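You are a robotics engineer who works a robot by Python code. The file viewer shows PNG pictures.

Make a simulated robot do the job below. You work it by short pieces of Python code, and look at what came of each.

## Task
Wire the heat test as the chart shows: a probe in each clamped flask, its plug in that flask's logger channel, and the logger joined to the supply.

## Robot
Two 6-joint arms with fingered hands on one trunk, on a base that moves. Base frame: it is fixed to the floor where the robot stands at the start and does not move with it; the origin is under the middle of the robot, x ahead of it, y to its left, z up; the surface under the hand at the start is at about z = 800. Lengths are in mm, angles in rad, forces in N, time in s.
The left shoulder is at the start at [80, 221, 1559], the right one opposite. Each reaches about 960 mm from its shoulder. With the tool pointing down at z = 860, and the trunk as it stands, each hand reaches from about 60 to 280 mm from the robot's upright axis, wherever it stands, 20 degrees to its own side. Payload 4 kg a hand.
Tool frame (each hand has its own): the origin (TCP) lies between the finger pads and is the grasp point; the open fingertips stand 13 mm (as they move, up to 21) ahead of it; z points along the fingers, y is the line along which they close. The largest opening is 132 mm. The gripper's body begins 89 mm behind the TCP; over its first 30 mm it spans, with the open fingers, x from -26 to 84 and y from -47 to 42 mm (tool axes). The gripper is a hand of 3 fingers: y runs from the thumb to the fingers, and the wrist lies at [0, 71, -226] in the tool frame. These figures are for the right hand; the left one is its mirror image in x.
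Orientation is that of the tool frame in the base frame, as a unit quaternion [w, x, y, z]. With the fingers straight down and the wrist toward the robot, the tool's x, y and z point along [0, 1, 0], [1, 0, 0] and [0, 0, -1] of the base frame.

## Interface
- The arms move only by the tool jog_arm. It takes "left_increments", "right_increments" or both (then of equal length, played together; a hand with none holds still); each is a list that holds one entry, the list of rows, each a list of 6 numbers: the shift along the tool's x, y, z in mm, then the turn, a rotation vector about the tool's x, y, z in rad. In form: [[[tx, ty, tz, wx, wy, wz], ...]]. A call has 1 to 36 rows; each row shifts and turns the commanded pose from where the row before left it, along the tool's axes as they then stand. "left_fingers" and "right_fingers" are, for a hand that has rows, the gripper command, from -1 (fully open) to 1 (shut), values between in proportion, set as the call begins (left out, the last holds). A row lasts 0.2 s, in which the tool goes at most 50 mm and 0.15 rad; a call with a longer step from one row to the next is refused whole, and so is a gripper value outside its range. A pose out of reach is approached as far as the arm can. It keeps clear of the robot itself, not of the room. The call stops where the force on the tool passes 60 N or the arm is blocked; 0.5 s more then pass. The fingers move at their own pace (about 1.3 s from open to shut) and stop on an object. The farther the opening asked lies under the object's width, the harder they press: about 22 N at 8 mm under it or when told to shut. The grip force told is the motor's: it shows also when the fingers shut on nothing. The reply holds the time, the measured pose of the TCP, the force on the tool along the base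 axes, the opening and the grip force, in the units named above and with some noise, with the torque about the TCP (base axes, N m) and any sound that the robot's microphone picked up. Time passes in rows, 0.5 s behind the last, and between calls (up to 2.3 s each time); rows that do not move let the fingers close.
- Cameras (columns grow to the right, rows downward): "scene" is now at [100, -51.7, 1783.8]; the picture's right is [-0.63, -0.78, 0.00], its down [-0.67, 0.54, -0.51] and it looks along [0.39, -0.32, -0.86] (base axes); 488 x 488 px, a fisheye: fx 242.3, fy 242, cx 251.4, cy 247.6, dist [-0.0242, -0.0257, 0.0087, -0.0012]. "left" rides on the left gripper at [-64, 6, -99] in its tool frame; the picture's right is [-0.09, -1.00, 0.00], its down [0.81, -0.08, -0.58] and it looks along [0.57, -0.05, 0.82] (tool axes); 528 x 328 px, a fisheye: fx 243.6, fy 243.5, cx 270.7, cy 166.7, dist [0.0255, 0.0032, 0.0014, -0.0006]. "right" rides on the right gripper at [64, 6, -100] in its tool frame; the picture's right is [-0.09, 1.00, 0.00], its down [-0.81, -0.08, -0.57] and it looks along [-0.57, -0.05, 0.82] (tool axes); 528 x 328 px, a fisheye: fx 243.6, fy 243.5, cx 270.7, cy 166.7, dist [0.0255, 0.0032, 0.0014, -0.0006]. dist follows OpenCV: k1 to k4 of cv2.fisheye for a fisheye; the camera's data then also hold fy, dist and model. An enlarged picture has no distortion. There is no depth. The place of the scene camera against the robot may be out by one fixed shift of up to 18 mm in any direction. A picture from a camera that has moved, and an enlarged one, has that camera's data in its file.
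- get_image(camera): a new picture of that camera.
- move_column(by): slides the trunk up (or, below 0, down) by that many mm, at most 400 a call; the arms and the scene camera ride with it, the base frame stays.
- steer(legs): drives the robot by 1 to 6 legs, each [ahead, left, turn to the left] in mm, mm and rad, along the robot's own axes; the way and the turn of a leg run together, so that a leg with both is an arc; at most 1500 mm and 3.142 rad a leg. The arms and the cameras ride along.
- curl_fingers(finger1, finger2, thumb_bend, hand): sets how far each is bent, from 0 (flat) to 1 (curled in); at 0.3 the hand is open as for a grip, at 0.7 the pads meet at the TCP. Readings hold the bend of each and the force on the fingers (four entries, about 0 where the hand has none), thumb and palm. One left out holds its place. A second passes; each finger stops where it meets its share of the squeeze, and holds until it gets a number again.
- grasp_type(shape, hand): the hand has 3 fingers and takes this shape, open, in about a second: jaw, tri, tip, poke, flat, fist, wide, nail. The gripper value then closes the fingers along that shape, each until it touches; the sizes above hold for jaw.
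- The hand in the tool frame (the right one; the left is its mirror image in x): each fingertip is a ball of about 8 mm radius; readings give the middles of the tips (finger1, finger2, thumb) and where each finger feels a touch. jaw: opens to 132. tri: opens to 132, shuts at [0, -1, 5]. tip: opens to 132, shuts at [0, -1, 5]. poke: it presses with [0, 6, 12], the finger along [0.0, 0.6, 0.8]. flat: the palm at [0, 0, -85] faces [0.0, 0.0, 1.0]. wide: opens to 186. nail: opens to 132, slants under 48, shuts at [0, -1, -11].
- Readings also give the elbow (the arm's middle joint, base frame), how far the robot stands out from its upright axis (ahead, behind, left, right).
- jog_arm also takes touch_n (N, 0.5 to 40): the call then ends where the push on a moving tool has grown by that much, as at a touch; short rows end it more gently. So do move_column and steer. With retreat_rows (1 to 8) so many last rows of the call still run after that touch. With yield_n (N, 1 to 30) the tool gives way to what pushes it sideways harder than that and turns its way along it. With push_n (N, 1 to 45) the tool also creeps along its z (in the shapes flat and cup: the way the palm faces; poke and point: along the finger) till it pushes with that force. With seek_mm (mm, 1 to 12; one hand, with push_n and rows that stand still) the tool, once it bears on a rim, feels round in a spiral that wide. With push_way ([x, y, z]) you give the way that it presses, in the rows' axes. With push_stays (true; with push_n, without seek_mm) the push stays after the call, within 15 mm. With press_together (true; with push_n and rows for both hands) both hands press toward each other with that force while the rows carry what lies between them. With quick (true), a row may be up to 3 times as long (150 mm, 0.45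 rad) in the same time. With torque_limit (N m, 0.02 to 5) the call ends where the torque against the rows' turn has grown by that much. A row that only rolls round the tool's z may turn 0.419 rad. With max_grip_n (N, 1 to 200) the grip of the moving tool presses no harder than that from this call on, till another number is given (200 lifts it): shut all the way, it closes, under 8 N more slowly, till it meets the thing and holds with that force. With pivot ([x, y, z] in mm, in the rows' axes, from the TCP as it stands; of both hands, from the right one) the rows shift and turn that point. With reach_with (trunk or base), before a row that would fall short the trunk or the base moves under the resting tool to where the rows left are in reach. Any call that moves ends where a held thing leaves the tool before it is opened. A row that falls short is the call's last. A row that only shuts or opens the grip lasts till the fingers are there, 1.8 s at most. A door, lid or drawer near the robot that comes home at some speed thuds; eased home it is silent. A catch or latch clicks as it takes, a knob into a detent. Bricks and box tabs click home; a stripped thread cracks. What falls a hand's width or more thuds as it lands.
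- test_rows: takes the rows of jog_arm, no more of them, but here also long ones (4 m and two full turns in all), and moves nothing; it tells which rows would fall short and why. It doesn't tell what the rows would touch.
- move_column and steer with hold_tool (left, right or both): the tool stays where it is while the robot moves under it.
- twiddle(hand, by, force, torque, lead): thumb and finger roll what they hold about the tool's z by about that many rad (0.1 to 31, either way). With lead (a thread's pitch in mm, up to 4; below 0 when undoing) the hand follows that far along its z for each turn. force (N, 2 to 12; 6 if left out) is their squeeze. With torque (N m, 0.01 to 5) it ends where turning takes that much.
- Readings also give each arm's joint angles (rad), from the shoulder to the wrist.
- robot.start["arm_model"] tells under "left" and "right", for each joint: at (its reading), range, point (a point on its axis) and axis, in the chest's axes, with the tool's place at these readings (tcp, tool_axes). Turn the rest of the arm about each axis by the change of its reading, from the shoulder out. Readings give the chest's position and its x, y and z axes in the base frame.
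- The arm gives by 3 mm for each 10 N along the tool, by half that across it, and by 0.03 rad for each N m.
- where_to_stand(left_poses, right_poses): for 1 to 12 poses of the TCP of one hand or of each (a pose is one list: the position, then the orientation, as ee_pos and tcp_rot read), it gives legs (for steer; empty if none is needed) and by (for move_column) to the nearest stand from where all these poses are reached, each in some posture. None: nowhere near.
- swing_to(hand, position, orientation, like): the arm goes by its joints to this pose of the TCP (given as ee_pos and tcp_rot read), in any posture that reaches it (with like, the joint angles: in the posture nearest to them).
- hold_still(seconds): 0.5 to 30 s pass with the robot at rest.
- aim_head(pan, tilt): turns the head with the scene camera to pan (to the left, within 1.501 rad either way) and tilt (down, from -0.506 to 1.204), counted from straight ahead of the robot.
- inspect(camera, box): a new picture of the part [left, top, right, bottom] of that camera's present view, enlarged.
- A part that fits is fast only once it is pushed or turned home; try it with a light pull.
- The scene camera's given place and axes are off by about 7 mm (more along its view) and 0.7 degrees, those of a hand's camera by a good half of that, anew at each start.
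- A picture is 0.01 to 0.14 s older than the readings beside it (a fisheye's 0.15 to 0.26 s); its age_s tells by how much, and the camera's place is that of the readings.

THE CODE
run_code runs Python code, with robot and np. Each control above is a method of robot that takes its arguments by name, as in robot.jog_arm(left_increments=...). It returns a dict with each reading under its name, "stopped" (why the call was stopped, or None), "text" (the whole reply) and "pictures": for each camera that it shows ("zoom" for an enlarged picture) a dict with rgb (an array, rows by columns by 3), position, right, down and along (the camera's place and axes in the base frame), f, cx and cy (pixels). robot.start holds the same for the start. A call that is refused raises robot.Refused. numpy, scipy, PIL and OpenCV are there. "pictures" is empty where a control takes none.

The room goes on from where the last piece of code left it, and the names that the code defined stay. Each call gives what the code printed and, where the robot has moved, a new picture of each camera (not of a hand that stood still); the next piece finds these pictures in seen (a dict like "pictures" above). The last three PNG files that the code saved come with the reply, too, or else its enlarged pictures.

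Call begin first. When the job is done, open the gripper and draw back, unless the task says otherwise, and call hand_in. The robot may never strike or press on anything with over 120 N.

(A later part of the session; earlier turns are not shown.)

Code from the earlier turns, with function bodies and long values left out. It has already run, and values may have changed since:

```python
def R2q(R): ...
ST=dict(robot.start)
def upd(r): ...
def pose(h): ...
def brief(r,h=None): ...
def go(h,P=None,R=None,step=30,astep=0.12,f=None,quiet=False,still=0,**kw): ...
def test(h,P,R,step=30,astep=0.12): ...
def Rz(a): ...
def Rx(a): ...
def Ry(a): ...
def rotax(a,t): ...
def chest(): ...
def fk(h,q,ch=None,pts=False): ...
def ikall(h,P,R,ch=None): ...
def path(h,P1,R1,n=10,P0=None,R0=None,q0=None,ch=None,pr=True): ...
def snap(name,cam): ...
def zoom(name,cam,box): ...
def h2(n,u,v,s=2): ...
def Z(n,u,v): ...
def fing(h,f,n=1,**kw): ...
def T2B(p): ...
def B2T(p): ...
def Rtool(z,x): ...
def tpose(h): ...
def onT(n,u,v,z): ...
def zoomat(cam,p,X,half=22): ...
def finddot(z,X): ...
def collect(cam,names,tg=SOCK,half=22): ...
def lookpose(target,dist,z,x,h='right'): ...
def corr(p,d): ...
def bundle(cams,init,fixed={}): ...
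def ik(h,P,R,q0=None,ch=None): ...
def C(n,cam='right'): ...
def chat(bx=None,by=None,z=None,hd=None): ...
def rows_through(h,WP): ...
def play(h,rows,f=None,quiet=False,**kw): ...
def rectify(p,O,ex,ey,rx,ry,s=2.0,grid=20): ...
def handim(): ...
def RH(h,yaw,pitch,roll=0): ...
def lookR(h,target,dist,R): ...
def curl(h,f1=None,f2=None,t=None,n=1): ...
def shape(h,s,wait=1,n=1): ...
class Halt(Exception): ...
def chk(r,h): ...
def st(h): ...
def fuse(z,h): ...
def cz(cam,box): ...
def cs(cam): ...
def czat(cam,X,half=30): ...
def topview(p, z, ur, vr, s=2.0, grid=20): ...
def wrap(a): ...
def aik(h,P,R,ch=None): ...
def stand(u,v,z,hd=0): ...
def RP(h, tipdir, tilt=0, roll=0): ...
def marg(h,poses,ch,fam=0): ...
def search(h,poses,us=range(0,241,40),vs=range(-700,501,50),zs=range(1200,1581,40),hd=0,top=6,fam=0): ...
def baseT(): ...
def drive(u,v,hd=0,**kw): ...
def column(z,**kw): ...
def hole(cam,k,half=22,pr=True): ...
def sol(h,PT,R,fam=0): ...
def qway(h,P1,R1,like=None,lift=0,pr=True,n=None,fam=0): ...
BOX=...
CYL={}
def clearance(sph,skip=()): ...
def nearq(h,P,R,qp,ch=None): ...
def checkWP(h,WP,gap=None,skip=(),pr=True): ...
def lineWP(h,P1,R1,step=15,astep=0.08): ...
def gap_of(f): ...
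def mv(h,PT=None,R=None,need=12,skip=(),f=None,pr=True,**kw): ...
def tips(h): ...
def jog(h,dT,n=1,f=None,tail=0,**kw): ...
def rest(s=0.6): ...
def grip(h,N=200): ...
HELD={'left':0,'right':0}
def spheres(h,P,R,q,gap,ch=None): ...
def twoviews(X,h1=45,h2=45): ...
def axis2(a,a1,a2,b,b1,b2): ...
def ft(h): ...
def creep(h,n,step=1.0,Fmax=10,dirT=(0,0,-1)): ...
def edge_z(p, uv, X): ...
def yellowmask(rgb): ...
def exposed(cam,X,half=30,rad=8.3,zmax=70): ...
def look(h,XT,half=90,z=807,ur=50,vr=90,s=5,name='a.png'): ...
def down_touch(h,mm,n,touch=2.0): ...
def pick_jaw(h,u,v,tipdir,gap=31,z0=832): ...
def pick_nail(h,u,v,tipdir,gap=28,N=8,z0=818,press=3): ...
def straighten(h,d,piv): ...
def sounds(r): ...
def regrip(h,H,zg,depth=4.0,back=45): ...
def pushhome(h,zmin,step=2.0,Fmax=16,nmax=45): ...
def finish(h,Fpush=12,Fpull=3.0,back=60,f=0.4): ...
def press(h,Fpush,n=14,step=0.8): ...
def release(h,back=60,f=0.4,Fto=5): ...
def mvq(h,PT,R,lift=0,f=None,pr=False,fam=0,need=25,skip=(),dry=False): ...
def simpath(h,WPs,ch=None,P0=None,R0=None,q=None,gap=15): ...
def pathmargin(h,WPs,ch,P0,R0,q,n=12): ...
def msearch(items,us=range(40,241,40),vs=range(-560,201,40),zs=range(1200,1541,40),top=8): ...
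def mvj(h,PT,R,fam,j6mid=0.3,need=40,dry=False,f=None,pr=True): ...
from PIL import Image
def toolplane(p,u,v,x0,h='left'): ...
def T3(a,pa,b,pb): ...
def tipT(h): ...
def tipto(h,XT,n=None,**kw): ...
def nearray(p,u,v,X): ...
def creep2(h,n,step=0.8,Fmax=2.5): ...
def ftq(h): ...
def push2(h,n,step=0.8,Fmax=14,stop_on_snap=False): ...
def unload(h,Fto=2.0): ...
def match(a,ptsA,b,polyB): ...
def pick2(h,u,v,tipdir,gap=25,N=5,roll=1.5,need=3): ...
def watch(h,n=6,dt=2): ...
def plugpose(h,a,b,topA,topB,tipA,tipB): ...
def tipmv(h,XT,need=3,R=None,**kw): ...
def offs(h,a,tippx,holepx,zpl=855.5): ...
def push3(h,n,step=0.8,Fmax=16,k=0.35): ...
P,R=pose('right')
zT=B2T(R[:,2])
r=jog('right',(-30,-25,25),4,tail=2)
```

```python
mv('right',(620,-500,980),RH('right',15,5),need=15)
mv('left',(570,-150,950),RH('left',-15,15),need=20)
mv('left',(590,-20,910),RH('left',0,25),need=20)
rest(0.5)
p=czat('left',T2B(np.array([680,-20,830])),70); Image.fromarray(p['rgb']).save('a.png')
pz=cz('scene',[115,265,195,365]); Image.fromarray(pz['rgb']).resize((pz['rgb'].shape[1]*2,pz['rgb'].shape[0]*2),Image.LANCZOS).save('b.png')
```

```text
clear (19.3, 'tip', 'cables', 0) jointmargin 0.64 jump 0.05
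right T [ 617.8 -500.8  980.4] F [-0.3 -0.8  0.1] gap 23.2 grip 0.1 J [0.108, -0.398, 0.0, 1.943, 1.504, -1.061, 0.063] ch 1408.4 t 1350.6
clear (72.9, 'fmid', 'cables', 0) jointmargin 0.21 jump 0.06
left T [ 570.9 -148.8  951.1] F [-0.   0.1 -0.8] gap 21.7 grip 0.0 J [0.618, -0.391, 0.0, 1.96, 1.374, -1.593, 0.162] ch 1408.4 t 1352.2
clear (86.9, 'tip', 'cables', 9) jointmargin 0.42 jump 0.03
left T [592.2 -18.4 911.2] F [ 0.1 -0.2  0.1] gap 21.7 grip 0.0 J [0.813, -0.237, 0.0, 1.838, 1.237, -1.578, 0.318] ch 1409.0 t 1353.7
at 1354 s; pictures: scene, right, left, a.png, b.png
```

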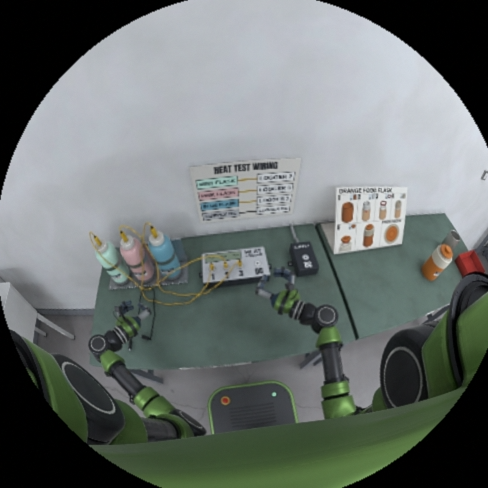

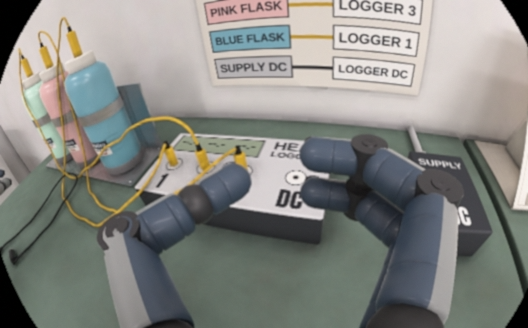

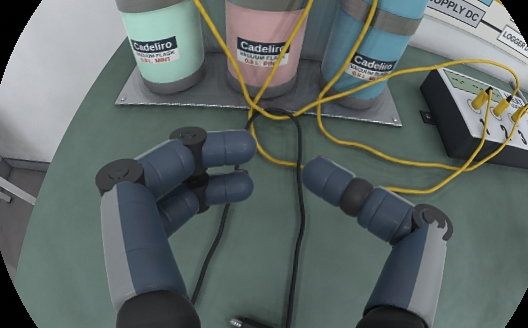

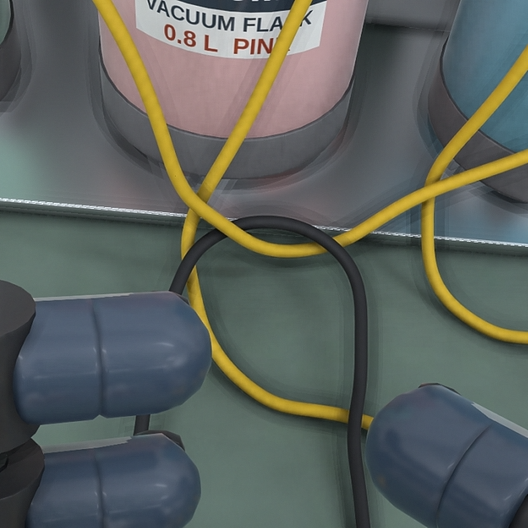

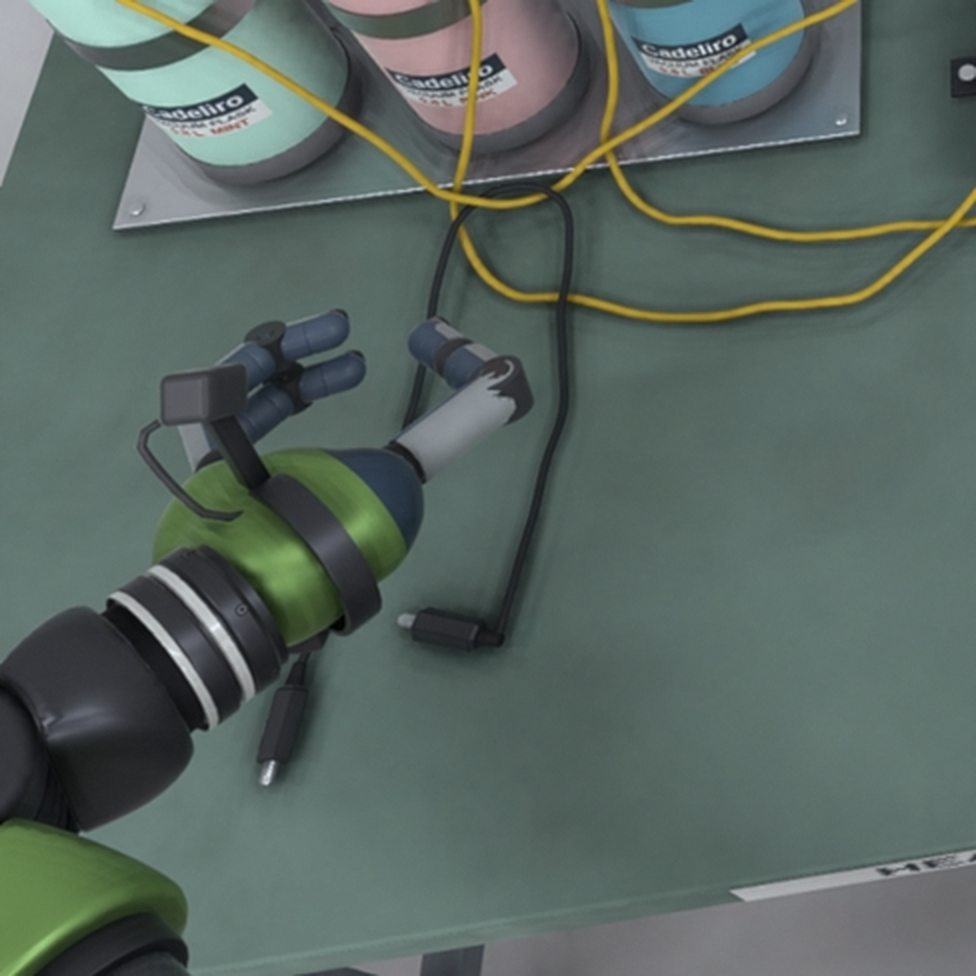

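```python
mv('left',(540,-10,930),RH('left',0,50),need=20)
mvq('left',(490,-5,905),RP('left',-100),fam=0,dry=True,pr=True)
mvq('left',(490,-5,905),RP('left',-100),fam=0)
rest(0.5)
r=look('left',np.array([490,-20,807]),half=110,z=807,ur=90,vr=90,s=4)
```

```text
clear (92.4, 'tip', 'cables', 0) jointmargin 0.14 jump 0.1
left T [540.3 -10.5 928.4] F [-0.4  0.  -0.2] gap 21.7 grip 0.0 J [0.819, -0.195, 0.0, 2.077, 0.998, -1.883, 0.812] ch 1409.0 t 1356.0
q1 [ 0.606 -0.206  0.     2.169  0.473 -1.445  2.423] margin 0.4
   2 tcp [532.  -2. 917.] wrist [ 399.   55. 1105.] z [ 0.54  0.06 -0.84] cam [0.83 0.14 0.54]
   4 tcp [522.   4. 909.] wrist [ 403.   49. 1108.] z [ 0.44  0.1  -0.89] cam [0.85 0.29 0.45]
   6 tcp [513.   8. 903.] wrist [ 406.   42. 1112.] z [ 0.33  0.13 -0.94] cam [0.83 0.44 0.35]
   8 tcp [504.  10. 900.] wrist [ 409.   36. 1115.] z [ 0.23  0.14 -0.96] cam [0.77 0.58 0.27]
   10 tcp [496.  10. 899.] wrist [ 412.   30. 1119.] z [ 0.15  0.13 -0.98] cam [0.68 0.71 0.19]
   12 tcp [491.   7. 899.] wrist [ 415.   24. 1122.] z [ 0.08  0.1  -0.99] cam [0.55 0.82 0.13]
   14 tcp [489.   3. 900.] wrist [ 417.   17. 1125.] z [ 0.03  0.07 -1.  ] cam [0.41 0.91 0.08]
   16 tcp [489.  -2. 903.] wrist [ 419.   11. 1129.] z [ 0.01  0.02 -1.  ] cam [0.25 0.97 0.02]
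   17 tcp [490.  -5. 905.] wrist [ 420.    7. 1131.] z [ 0.  0. -1.] cam [0.17 0.98 0.  ]
clear (98.5, 'tip', 'table', 8) jointmargin 0.16 jump 0.11
clear (98.5, 'tip', 'table', 8) jointmargin 0.16 jump 0.11
left T [490.3  -5.7 905.6] F [-0.2 -0.4 -0.2] gap 21.7 grip 0.1 J [0.62, -0.218, 0.0, 2.187, 0.478, -1.45, 2.417] ch 1409.0 t 1359.8
at 1360 s; pictures: scene, left, a.png
```

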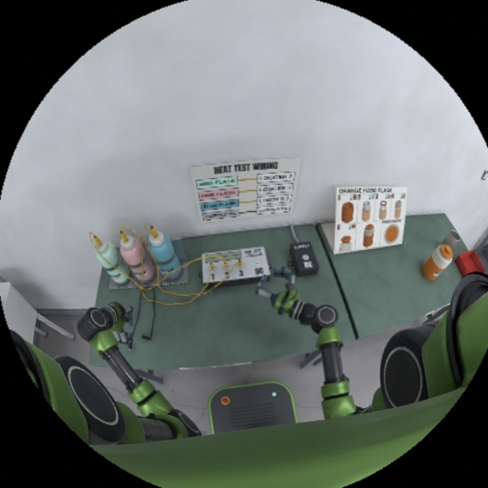

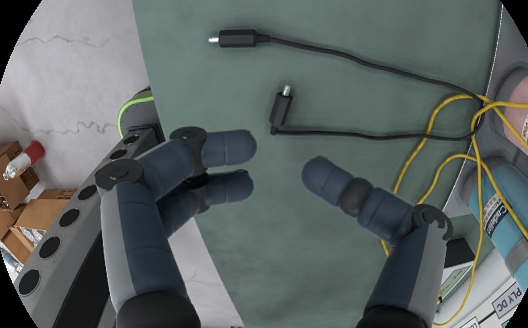

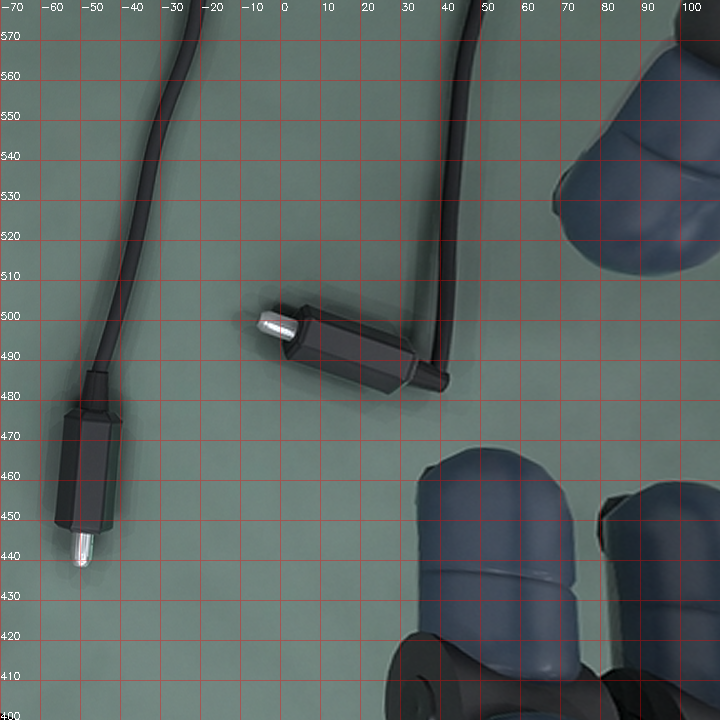

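```python
def show_ik(h,items,ch):
    for PT,R in items:
        s=aik(h,T2B(np.array(PT,float)),R,ch)
        print('    ',PT,[(np.round(q[[0,1,3,4,5,6]],1).tolist(),round(float(m),2)) for q,m in s if m>-0.2])
for bv in (-300,-240,-180):
    print(bv); show_ik('right',[((492,-18,798),RP('right',72)),((492,-18,900),RP('right',72))],stand(102,bv,1408))
for bv in (-480,-560,-640):
    print(bv); show_ik('right',[((492,-560,830),RP('right',100)),((492,-720,830),RP('right',120)),((500,-480,880),RP('right',100)),((620,-490,935),RH('right',10,0)),((748,-485,876),RH('right',10,3)),((748,-686,876),RH('right',10,3))],stand(102,bv,1408))
```

```text
-300
     (492, -18, 798) [([-1.1, 0.6, 0.8, -0.7, -1.4, -1.5], 0.46), ([-1.1, 0.6, 0.8, 2.4, 1.4, 1.6], 0.43)]
     (492, -18, 900) [([-1.1, 0.6, 1.2, -0.7, -1.6, -1.8], 0.4), ([-1.1, 0.6, 1.2, 2.5, 1.6, 1.4], 0.4)]
-240
     (492, -18, 798) [([-1.1, 0.4, 1.1, -0.7, -1.4, -1.7], 0.58), ([-1.1, 0.4, 1.1, 2.4, 1.4, 1.5], 0.41)]
     (492, -18, 900) [([-1.1, 0.4, 1.4, -0.7, -1.7, -1.9], 0.35), ([-1.1, 0.4, 1.4, 2.5, 1.7, 1.3], 0.35)]
-180
     (492, -18, 798) [([-1.0, 0.2, 1.3, -0.7, -1.4, -1.8], 0.56), ([-1.0, 0.2, 1.3, 2.5, 1.4, 1.4], 0.4)]
     (492, -18, 900) [([-1.0, 0.3, 1.6, -0.7, -1.7, -1.9], 0.34), ([-1.0, 0.3, 1.6, 2.5, 1.7, 1.2], 0.34)]
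-480
     (492, -560, 830) [([-0.5, -0.3, 2.0, -0.2, -1.1, -2.8], 0.22), ([-0.5, -0.3, 2.0, 2.9, 1.1, 0.4], -0.05)]
     (492, -720, 830) [([0.2, -0.3, 2.1, 0.5, -1.2, 2.3], 0.51), ([0.2, -0.3, 2.1, -2.7, 1.2, -0.8], 0.2)]
     (500, -480, 880) [([-0.7, -0.1, 2.0, -0.3, -1.3, -2.6], 0.38), ([-0.7, -0.1, 2.0, 2.8, 1.3, 0.5], 0.06)]
     (620, -490, 935) [([-0.4, -0.3, 1.7, 2.0, -0.5, -0.4], 0.39), ([-0.4, -0.3, 1.7, -1.2, 0.5, 2.7], 0.29)]
     (748, -485, 876) [([-0.3, 0.1, 1.2, 2.0, -0.6, -0.5], 0.54), ([-0.3, 0.1, 1.2, -1.2, 0.6, 2.7], 0.35)]
     (748, -686, 876) [([0.3, 0.1, 1.2, 1.7, -1.1, -0.3], 0.86), ([0.3, 0.1, 1.2, -1.5, 1.1, 2.8], 0.18)]
-560
     (492, -560, 830) [([-0.7, -0.2, 1.9, -0.4, -1.2, -2.6], 0.45), ([-0.7, -0.2, 1.9, 2.8, 1.2, 0.6], 0.09)]
     (492, -720, 830) [([-0.1, -0.4, 2.1, 0.3, -1.1, 2.7], 0.34), ([-0.1, -0.4, 2.1, -2.8, 1.1, -0.5], 0.03)]
     (500, -480, 880) [([-0.9, 0.0, 1.9, -0.4, -1.3, -2.5], 0.53), ([-0.9, 0.0, 1.9, 2.7, 1.3, 0.7], 0.15)]
     (620, -490, 935) [([-0.7, -0.2, 1.6, 2.3, -0.3, -0.7], 0.17), ([-0.7, -0.2, 1.6, -0.8, 0.3, 2.4], 0.17)]
     (748, -485, 876) [([-0.5, 0.2, 1.1, 2.2, -0.5, -0.7], 0.4), ([-0.5, 0.2, 1.1, -0.9, 0.5, 2.4], 0.4)]
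     (748, -686, 876) [([0.0, 0.0, 1.2, 1.8, -0.9, -0.3], 0.84), ([0.0, 0.0, 1.2, -1.4, 0.9, 2.8], 0.21)]
-640
     (492, -560, 830) [([-0.9, -0.0, 1.8, -0.5, -1.2, -2.4], 0.61), ([-0.9, -0.0, 1.8, 2.7, 1.2, 0.7], 0.18)]
     (492, -720, 830) [([-0.4, -0.3, 2.0, 0.1, -1.0, 3.0], 0.0), ([-0.4, -0.3, 2.0, -3.0, 1.0, -0.1], -0.18)]
     (500, -480, 880) [([-1.0, 0.2, 1.7, -0.5, -1.4, -2.4], 0.65), ([-1.0, 0.2, 1.7, 2.7, 1.4, 0.8], 0.21)]
     (620, -490, 935) [([-0.9, -0.1, 1.5, 3.0, -0.2, -1.5], -0.18), ([-0.9, -0.1, 1.5, -0.1, 0.2, 1.7], 0.08)]
     (748, -485, 876) [([-0.6, 0.3, 0.8, 2.6, -0.4, -1.0], 0.28), ([-0.6, 0.3, 0.8, -0.6, 0.4, 2.1], 0.34)]
     (748, -686, 876) [([-0.2, 0.0, 1.2, 1.9, -0.7, -0.4], 0.64), ([-0.2, 0.0, 1.2, -1.2, 0.7, 2.7], 0.28)]
at 1360 s; pictures: none, as the robot has not moved
```

```python
jog('left',(0,20,60),4)
mvq('left',(570,120,1060),RH('left',20,35),fam=0,need=30)
mv('right',(610,-440,1020),RH('right',20,10),need=20)
mvq('right',(490,-340,960),RP('right',80),fam=1,need=30)
drive(102,-240); st('left'); st('right')
mv('right',(488,-34,900),RP('right',72),need=20)
fing('right',1-25/66,4); rest(0.5)
r=look('right',np.array([492,-18,807]),half=90,z=807,ur=90,vr=90,s=4)
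```

```text
clear (120.3, 'tkn', 'cables', 0) jointmargin 0.3 jump 0.09
left T [ 572.3  120.4 1061.3] F [ 0.1 -0.3 -0.1] gap 21.7 grip 0.1 J [0.99, -0.014, 0.0, 2.175, 1.124, -1.723, 1.009] ch 1409.0 t 1365.1
clear (86.0, 'tip', 'cables', 0) jointmargin 0.48 jump 0.06
right T [ 610.4 -441.2 1018.8] F [ 0.2  0.1 -0.1] gap 23.2 grip 0.0 J [-0.075, -0.389, 0.0, 2.103, 1.321, -1.009, 0.374] ch 1409.0 t 1366.1
clear (65.2, 'tip', 'cables', 22) jointmargin -0.09 jump 0.1
right T [ 488.7 -338.2  960.3] F [-0.3  0.  -0.1] gap 23.0 grip 0.1 J [-0.874, 0.03, 0.0, 2.107, 2.541, 1.709, 0.829] ch 1408.6 t 1372.5
base [ 108.3 -242.4    0. ] None
left T [ 572.5  258.5 1061.8] F [ 0.3 -0.2  0. ] gap 21.7 grip 0.0 J [0.988, -0.016, 0.0, 2.176, 1.122, -1.723, 1.011] ch 1408.9 t 1374.7
right T [ 489.3 -200.3  960.8] F [-0.2 -0.2  0.2] gap 23.0 grip 0.0 J [-0.871, 0.031, 0.0, 2.105, 2.545, 1.71, 0.827] ch 1408.9 t 1374.7
clear (91.1, 'wrist', 'otherarm', 11) jointmargin 0.3 jump 0.06
right T [486.8 -32.7 898.3] F [-0.2 -1.1  0.2] gap 23.0 grip 0.1 J [-1.096, 0.358, 0.0, 1.485, 2.447, 1.677, 1.274] ch 1408.6 t 1376.5
at 1378 s; pictures: scene, right, left, a.png
```

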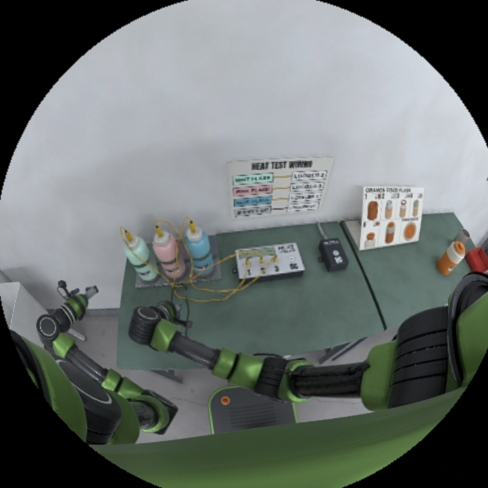

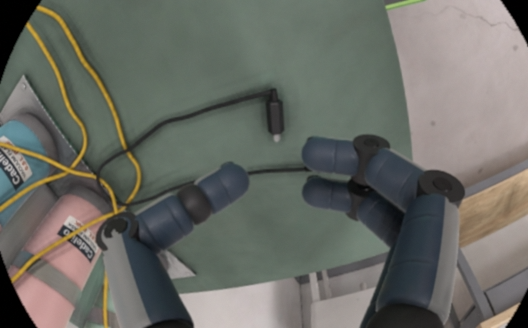

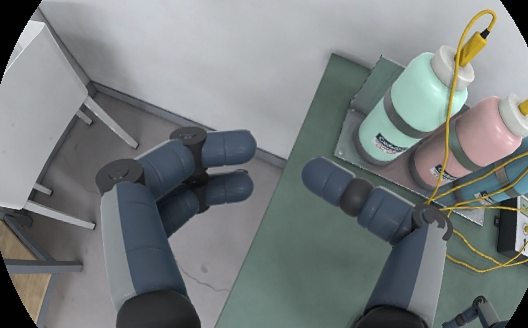

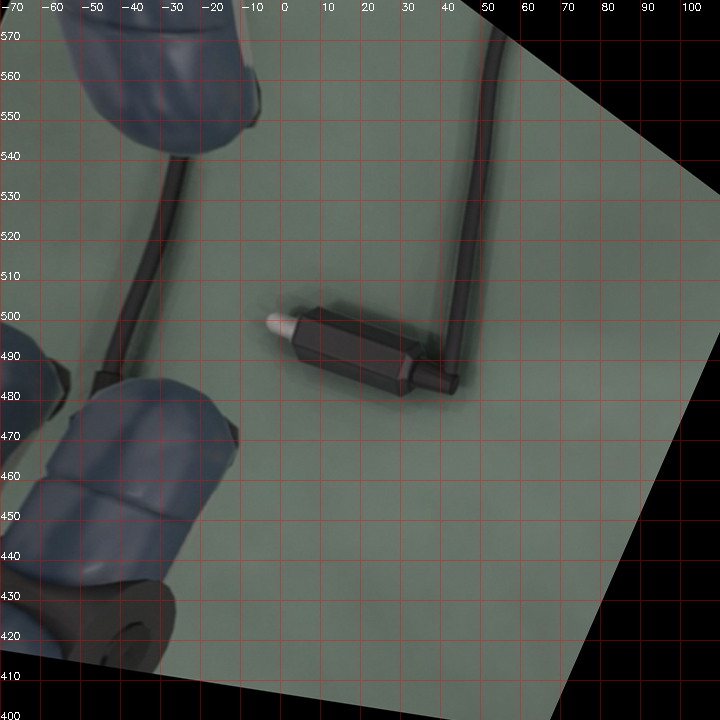

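```python
pick2('right',491.9,-20.0,71.8,roll=1.2)
jog('right',(0,0,4.5),2,tail=2); ftq('right')
watch('right',3,2)
HELD['right']=26
jog('right',(0,0,6),2,tail=1)
grip('right',8); watch('right',8,3)
p=cz('right',[200,100,340,240]); Image.fromarray(p['rgb']).save('a.png')
```

```text
clear (16.6, 'tip', 'table', 5) jointmargin 0.37 jump 0.06
right T [493.1 -20.  815.3] F [-0.4 -0.2 -0.8] gap 24.7 grip 0.0 J [-1.089, 0.391, 0.0, 1.194, 2.47, 1.478, 1.433] ch 1409.1 t 1379.6
touch right T [491.8 -20.6 799.7] F [-1.   0.2  1.1] gap 24.6 grip 0.1 J [-1.091, 0.393, 0.0, 1.143, 2.466, 1.44, 1.466] ch 1409.1 t 1383.9
T [491.9 -20.5 799.8] F [-1.  -0.   2.7] gap 24.6 grip 0.0 [0.1, 0.0, 0.0, 0.0, 2.5, 0.0] [None, None, [-0.7, -19.8, -1.3]]
T [491.1 -21.4 798.4] F [-0.3 -0.1  2.5] gap 10.2 grip 4.6 [2.7, 2.7, 0.0, 0.0, 4.6, 0.0] [[11.6, 6.9, -8.1], [-10.6, 7.1, -7.8], [0.4, -7.5, -8.9]]
[[12.3, 13.0, -10.4], [-11.9, 13.2, -10.6], [-0.6, -14.0, -13.3]]
T [492.1 -21.8 802.3] F [-0.2  0.6  0.2] gap 9.5 grip 5.1 [1.9, 1.9, 0.0, 0.0, 3.5, 0.1] [[12.2, 6.9, -7.8], [-11.2, 6.4, -6.1], [-0.2, -7.9, -9.2]]
1389.9 9.3 5.1 [1.6, 1.7, 0.0, 0.1, 3.3, 0.0] [[9.8, 5.9, -4.7], [-10.8, 5.1, -5.1], [0.5, -5.8, -9.1]]
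1391.9 9.3 4.7 [1.7, 1.7, 0.0, 0.0, 3.2, 0.1] [[10.6, 5.9, -4.3], [-10.3, 6.3, -5.0], [-0.3, -6.0, -8.7]]
1393.9 9.3 5.1 [1.7, 1.7, 0.1, 0.0, 3.3, 0.1] [[9.9, 5.6, -4.9], [-10.0, 6.8, -4.2], [-0.3, -5.5, -8.9]]
gap 7.2 grip 8.5 [[11.6, 12.0, -11.4], [-12.4, 11.5, -11.0], [0.3, -12.0, -12.1]] [3.2, 3.0, 0.0, 0.0, 5.7, 0.0] F [0.14, -0.04, -0.35]
1399.6 6.7 8.1 [3.2, 3.0, 0.0, 0.1, 5.8, 0.0] [[10.4, 6.3, -2.8], [-9.9, 5.8, -4.7], [0.7, -6.4, -9.4]]
1402.6 6.7 8.6 [4.0, 2.7, 0.1, 0.1, 6.4, 0.0] [[9.4, 5.7, -4.0], [-11.7, 6.0, -3.3], [-0.5, -6.2, -8.6]]
1405.6 6.7 7.7 [4.0, 2.7, 0.0, 0.0, 6.6, 0.0] [[9.0, 6.2, -3.7], [-11.8, 6.0, -4.6], [-0.7, -5.7, -8.3]]
1408.6 6.7 8.1 [4.0, 2.7, 0.0, 0.1, 6.5, 0.0] [[8.6, 5.7, -3.8], [-12.0, 6.3, -4.5], [-0.4, -6.0, -8.7]]
1411.6 6.7 8.1 [3.9, 2.6, 0.0, 0.0, 6.6, 0.1] [[9.3, 6.4, -3.9], [-12.3, 6.5, -4.1], [-0.3, -6.1, -8.8]]
1414.6 6.7 7.9 [4.0, 3.4, 0.1, 0.0, 6.7, 0.0] [[8.7, 5.3, -4.1], [-11.3, 6.3, -4.2], [-0.2, -5.7, -9.1]]
1417.6 7.8 8.3 [3.1, 4.1, 0.0, 0.0, 6.7, 0.1] [[9.6, 5.9, -3.7], [-9.1, 4.9, -4.5], [0.1, -6.4, -9.4]]
1420.6 7.8 8.2 [3.2, 4.1, 0.0, 0.0, 6.8, 0.1] [[9.6, 5.7, -4.0], [-9.0, 4.6, -4.0], [-0.5, -6.3, -9.2]]
at 1421 s; pictures: scene, right, a.png
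```

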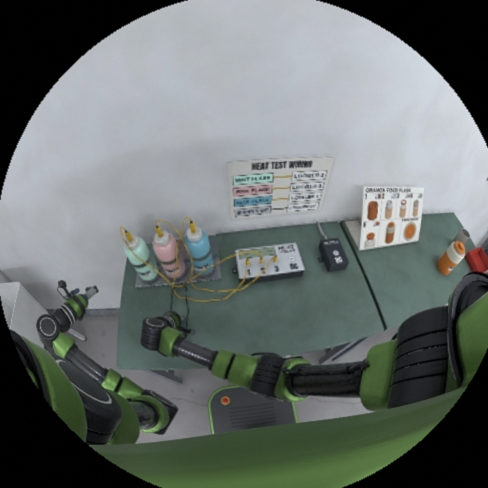

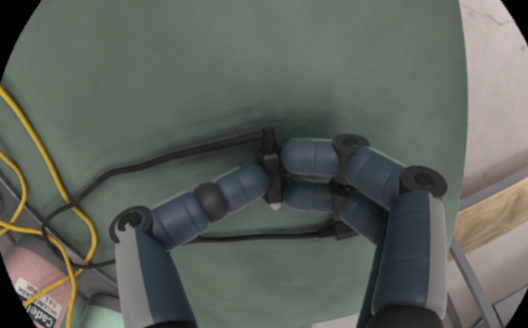

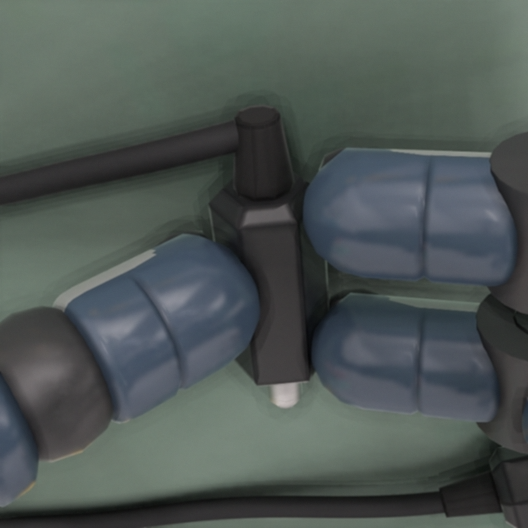

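```python
jog('right',(0,0,22),3)
r=jog('right',(0,-150,0),15,touch_n=2.0,tail=3); print(r['stopped'],sounds(r)); ftq('right'); st('right')
def scn(box,name='b.png'):
    pz=cz('scene',box); Image.fromarray(pz['rgb']).resize((pz['rgb'].shape[1]*2,pz['rgb'].shape[0]*2),Image.LANCZOS).save(name)
scn([110,215,310,365])
```

```text
None []
T [ 491.2 -170.7  830.5] F [-0.1 -0.5  0.1] gap 8.4 grip 8.1 [3.2, 3.4, 0.0, 0.0, 5.9, 0.1] [[9.5, 5.7, -4.7], [-9.9, 5.7, -4.6], [0.1, -6.2, -9.2]]
right T [ 491.2 -170.7  830.5] F [0.1 0.4 0.1] gap 8.4 grip 8.1 J [-0.913, 0.03, 0.0, 1.721, 2.506, 1.501, 1.194] ch 1409.1 t 1428.5
at 1429 s; pictures: scene, right, b.png
```

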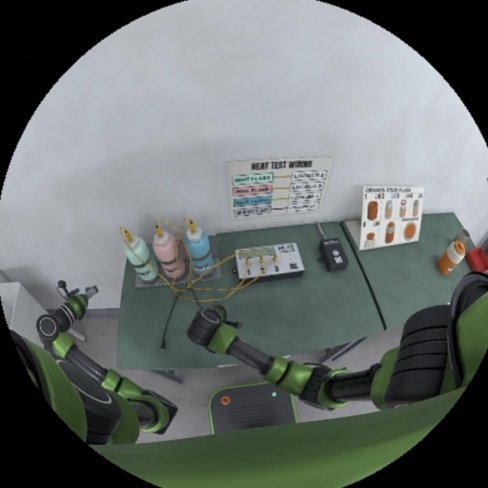

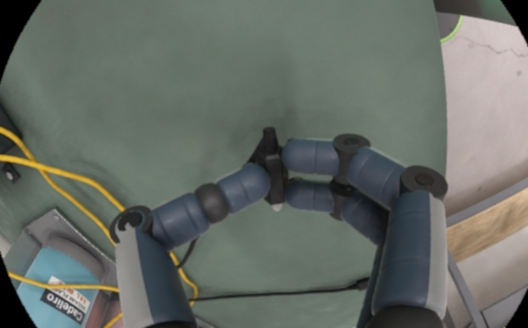

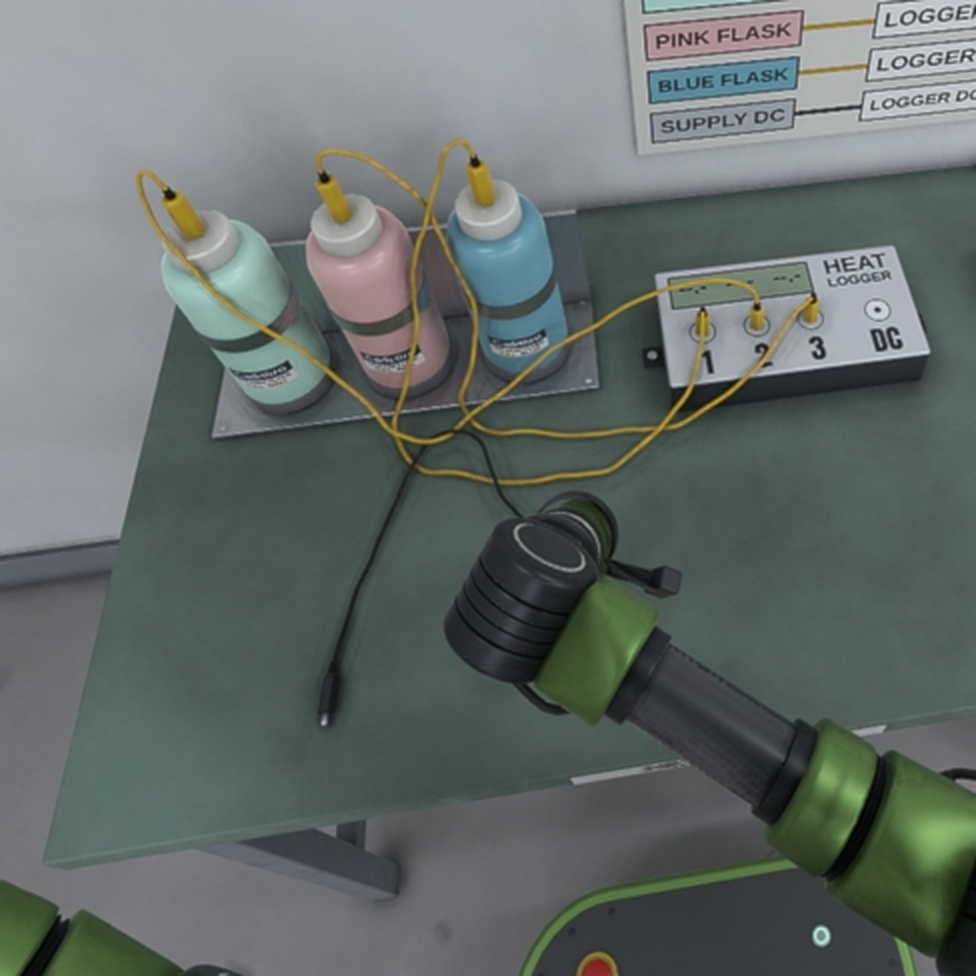

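```python
drive(108,-390,touch_n=2.0); rest(0.5); ftq('right')
scn([80,215,280,365])
```

```text
base [ 112.3 -390.3   -0.2] None
T [ 491.5 -317.3  830.1] F [0.2 0.5 0. ] gap 8.4 grip 7.8 [3.2, 3.4, 0.0, 0.0, 5.8, 0.1] [[9.8, 6.0, -4.7], [-11.3, 5.7, -4.9], [0.0, -6.1, -10.6]]
at 1433 s; pictures: scene, right, left, b.png
```

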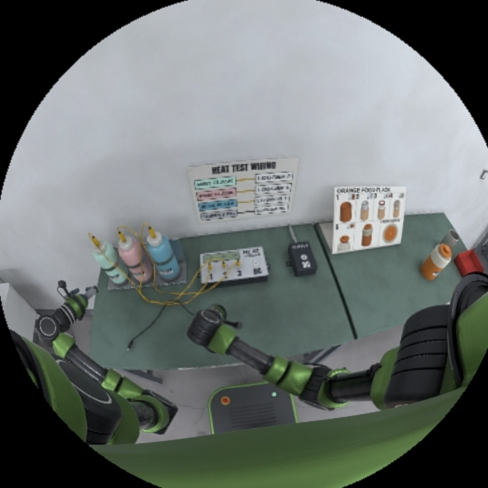

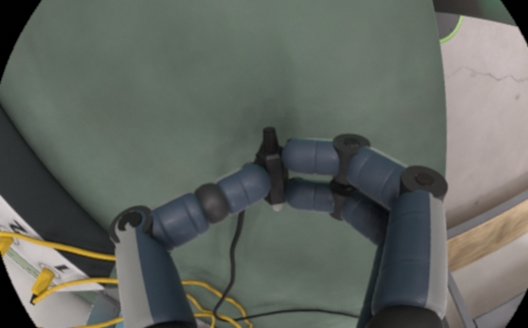

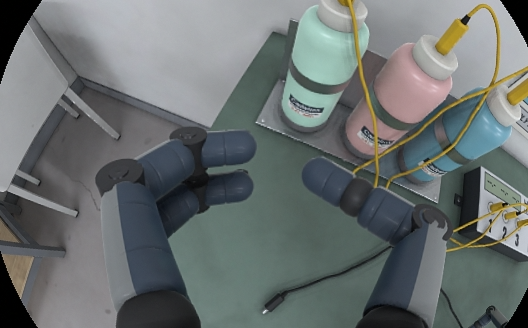

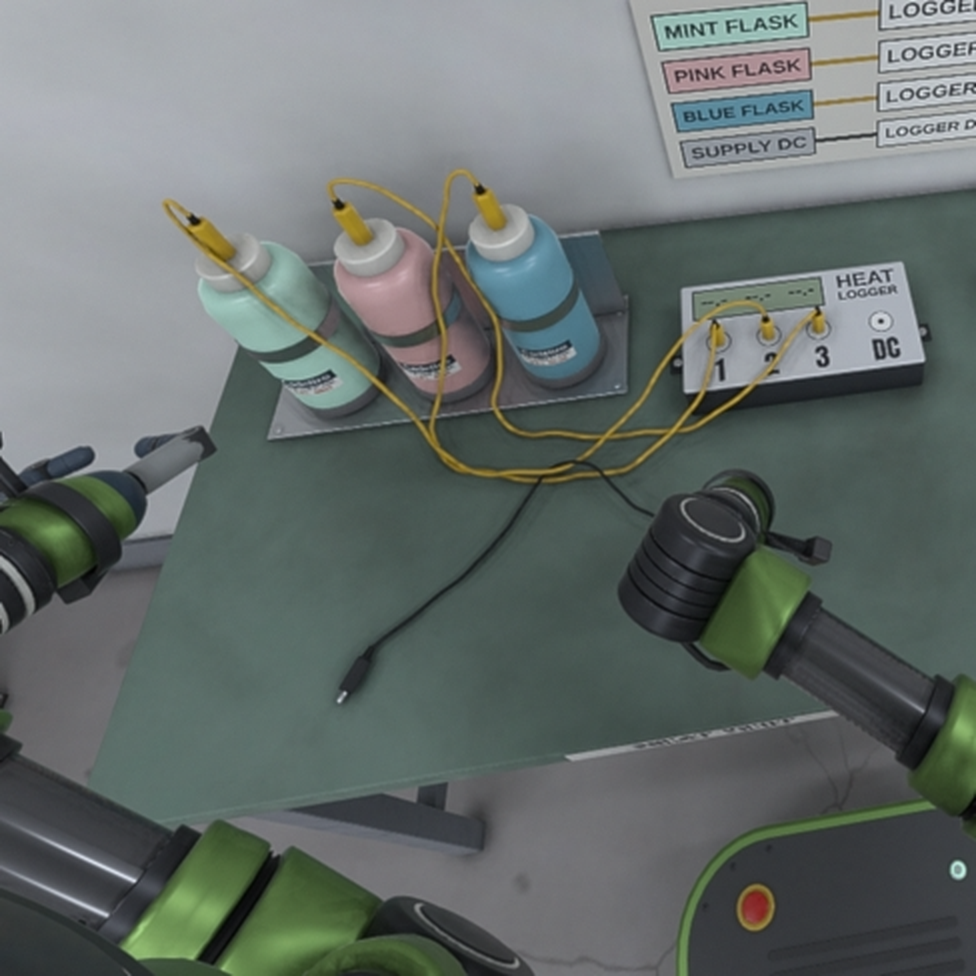

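```python
drive(108,-520,touch_n=2.0); rest(0.5); ftq('right')
scn([60,215,260,365])
```

```text
base [ 103.9 -516.    -0.2] None
T [ 487.3 -445.5  831.8] F [-0.1  0.4 -0.2] gap 8.4 grip 8.5 [3.3, 3.4, 0.0, 0.1, 6.0, 0.0] [[9.6, 6.0, -5.0], [-11.3, 6.2, -4.0], [-0.6, -6.1, -9.7]]
at 1437 s; pictures: scene, right, left, b.png
```

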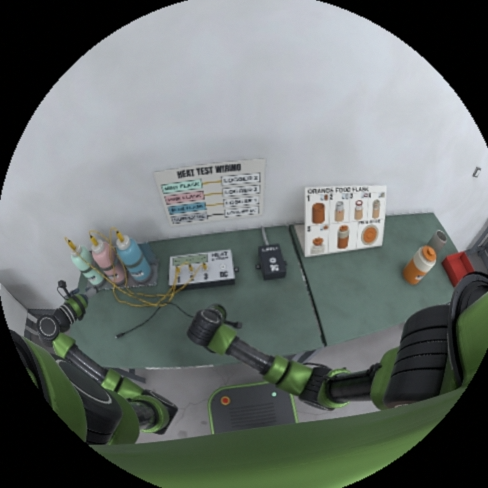

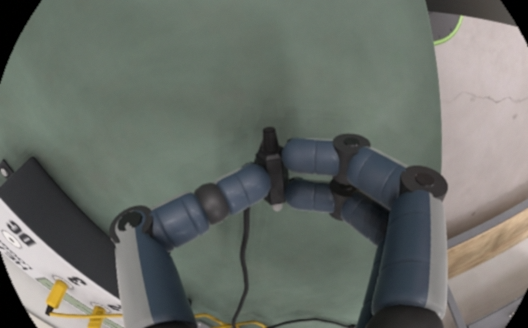

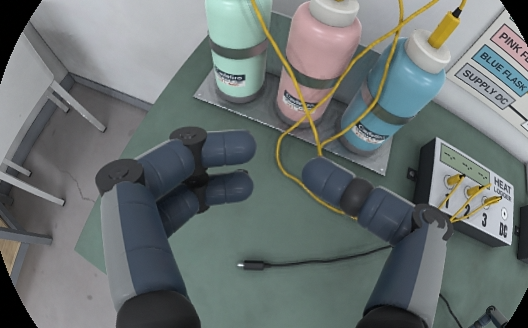

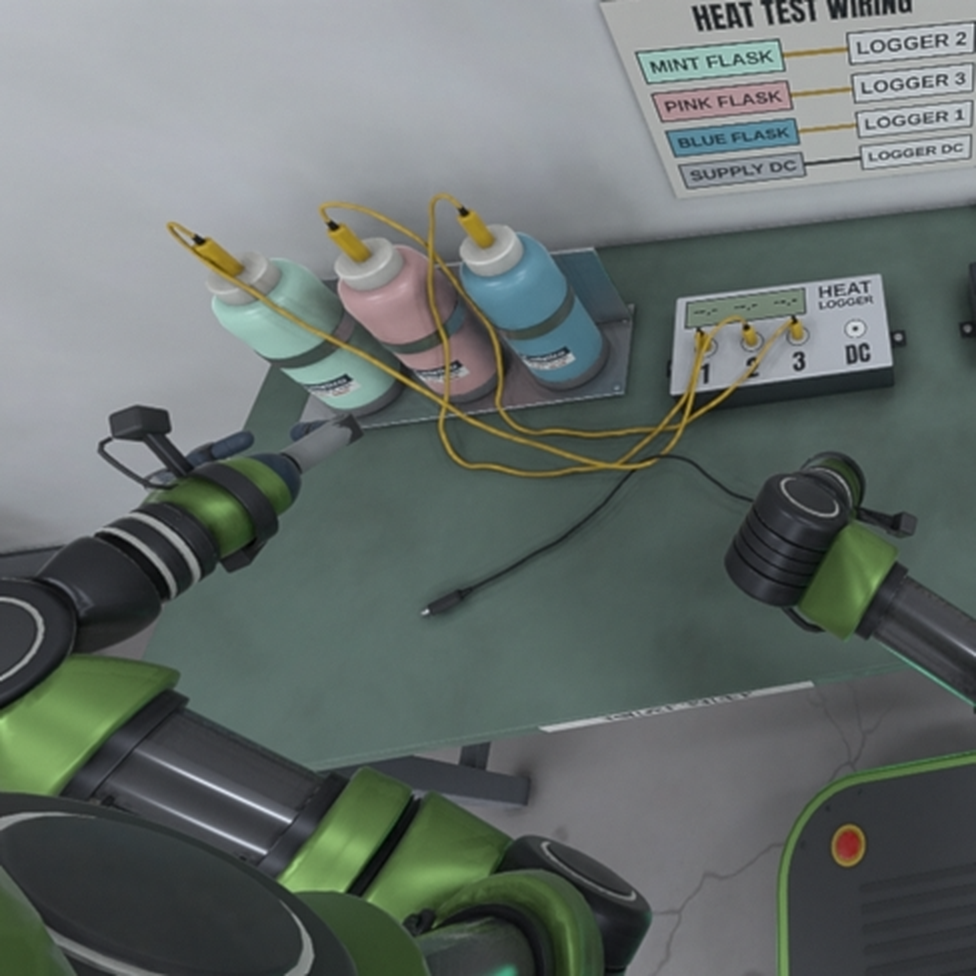

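```python
for PT in [(530,-600,832),(570,-700,832),(580,-800,832),(580,-860,832)]:
    show_ik('right',[(PT,RP('right',td)) for td in (72,55,40)],chat())
```

```text
(530, -600, 832) [([-0.5, -0.2, 1.9, -0.5, -1.3, -2.3], 0.66), ([-0.5, -0.2, 1.9, 2.6, 1.3, 0.8], 0.23)]
     (530, -600, 832) [([-0.5, -0.1, 1.9, -0.6, -1.5, -2.0], 0.55), ([-0.5, -0.1, 1.9, 2.5, 1.5, 1.1], 0.35)]
     (530, -600, 832) [([-0.6, -0.1, 1.8, -0.7, -1.6, -1.8], 0.39), ([-0.6, -0.1, 1.8, 2.5, 1.6, 1.3], 0.39)]
     (570, -700, 832) [([-0.2, -0.1, 1.9, -0.3, -1.1, -2.6], 0.39), ([-0.2, -0.1, 1.9, 2.8, 1.1, 0.5], 0.06)]
     (570, -700, 832) [([-0.2, -0.1, 1.9, -0.5, -1.3, -2.3], 0.71), ([-0.2, -0.1, 1.9, 2.6, 1.3, 0.9], 0.24)]
     (570, -700, 832) [([-0.3, -0.1, 1.8, -0.6, -1.4, -2.0], 0.57), ([-0.3, -0.1, 1.8, 2.5, 1.4, 1.1], 0.34)]
     (580, -800, 832) [([0.1, -0.1, 1.9, -0.1, -1.1, -2.9], 0.07), ([0.1, -0.1, 1.9, 3.0, 1.1, 0.2], -0.14)]
     (580, -800, 832) [([0.1, -0.1, 1.9, -0.4, -1.2, -2.6], 0.44), ([0.1, -0.1, 1.9, 2.8, 1.2, 0.6], 0.09)]
     (580, -800, 832) [([0.0, -0.1, 1.8, -0.5, -1.3, -2.3], 0.72), ([0.0, -0.1, 1.8, 2.6, 1.3, 0.9], 0.24)]
     (580, -860, 832) [([0.3, -0.1, 1.8, -0.0, -1.1, -3.1], -0.12)]
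     (580, -860, 832) [([0.2, -0.1, 1.8, -0.3, -1.1, -2.7], 0.27), ([0.2, -0.1, 1.8, 2.9, 1.1, 0.4], -0.02)]
     (580, -860, 832) [([0.2, -0.0, 1.8, -0.4, -1.2, -2.4], 0.58), ([0.2, -0.0, 1.8, 2.7, 1.2, 0.7], 0.16)]
at 1437 s; pictures: none, as the robot has not moved
```

```python
r=mv('right',(545,-640,834),RP('right',52),need=10,step=12,touch_n=2.0); print(r['stopped'],sounds(r)); rest(0.5); ftq('right')
scn([90,230,250,350])
```

```text
clear (33.7, 'tip', 'table', 0) jointmargin 0.33 jump 0.04
right T [ 545.  -641.1  832.5] F [-0.6 -1.  -1.3] gap 8.4 grip 8.5 J [-0.429, -0.122, 0.0, 1.881, 2.529, 1.421, 1.073] ch 1408.3 t 1445.8
None []
T [ 544.6 -641.2  832.9] F [ 0.3  0.5 -0.2] gap 8.4 grip 8.1 [3.3, 3.4, 0.0, 0.0, 5.8, 0.1] [[9.7, 5.8, -5.2], [-10.0, 6.2, -5.6], [0.0, -6.5, -9.8]]
at 1446 s; pictures: scene, right, b.png
```

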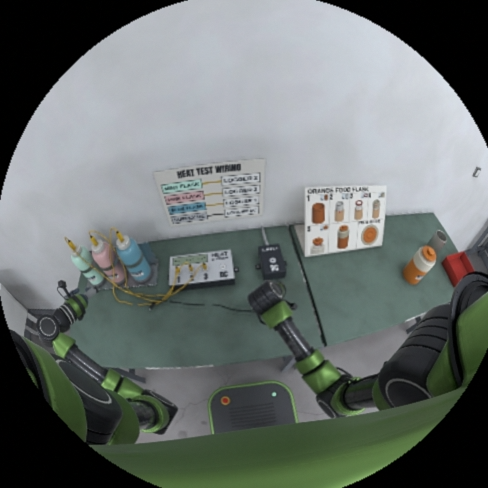

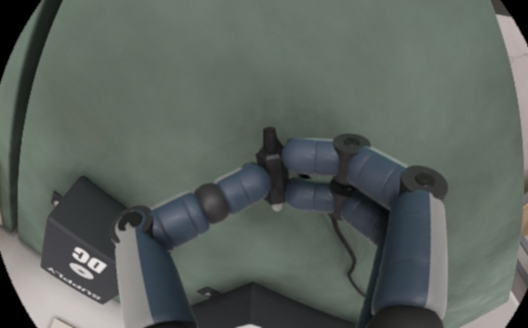

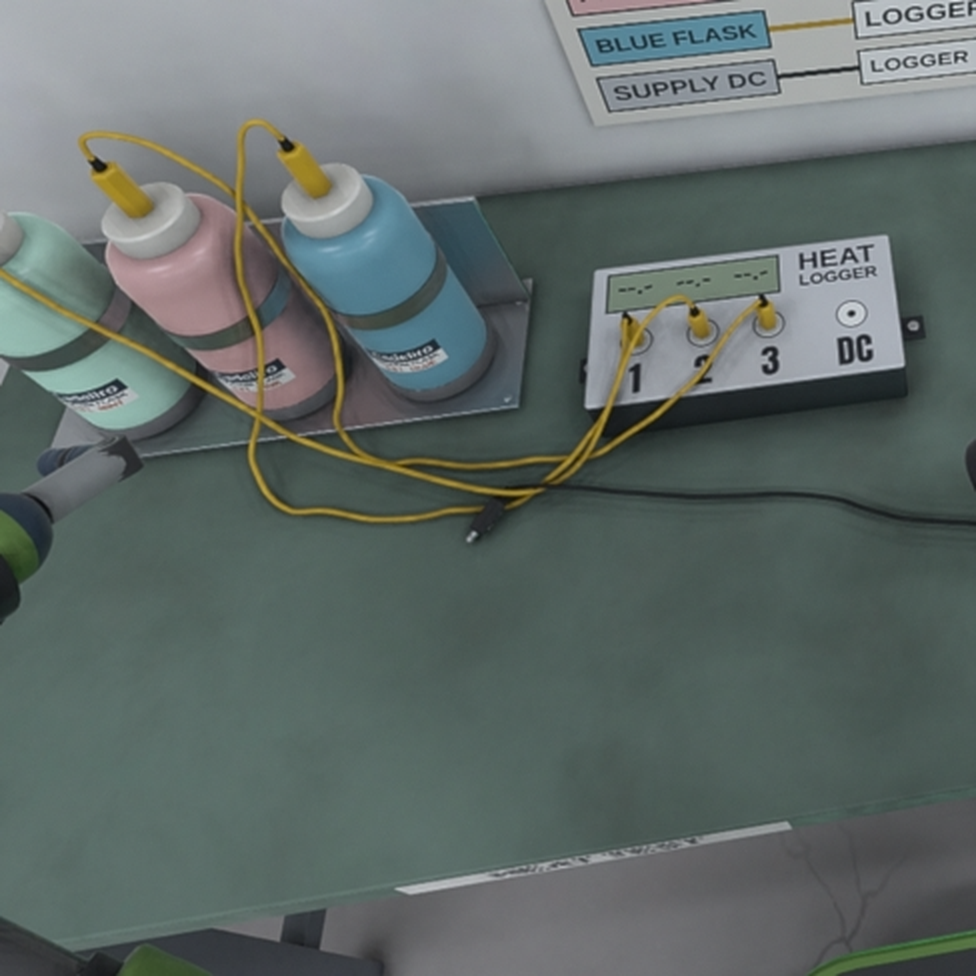

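```python
for i in range(3):
    r=jog('right',(0,-20,0),4,touch_n=1.8,tail=4); print(r['stopped'],sounds(r)); ftq('right')
    if r['stopped']: break
scn([90,230,250,350])
```

```text
None []
T [ 545.1 -660.6  832.6] F [0.3 0.2 0.1] gap 8.4 grip 7.9 [3.4, 3.4, 0.0, 0.0, 5.9, 0.0] [[9.6, 6.3, -4.8], [-10.3, 5.1, -6.3], [0.7, -6.1, -10.0]]
None []
T [ 546.8 -682.   832.6] F [-0.   0.1 -0.4] gap 8.4 grip 8.1 [3.3, 3.5, 0.1, 0.1, 5.9, 0.0] [[10.3, 6.4, -5.4], [-10.3, 5.5, -5.6], [0.4, -5.7, -10.4]]
None []
T [ 544.  -702.   833.5] F [-0.   0.1 -0.3] gap 8.4 grip 8.4 [3.4, 3.4, 0.1, 0.0, 5.8, 0.0] [[10.1, 5.8, -4.9], [-10.6, 5.9, -4.7], [-0.2, -6.7, -9.1]]
at 1452 s; pictures: scene, right, b.png
```

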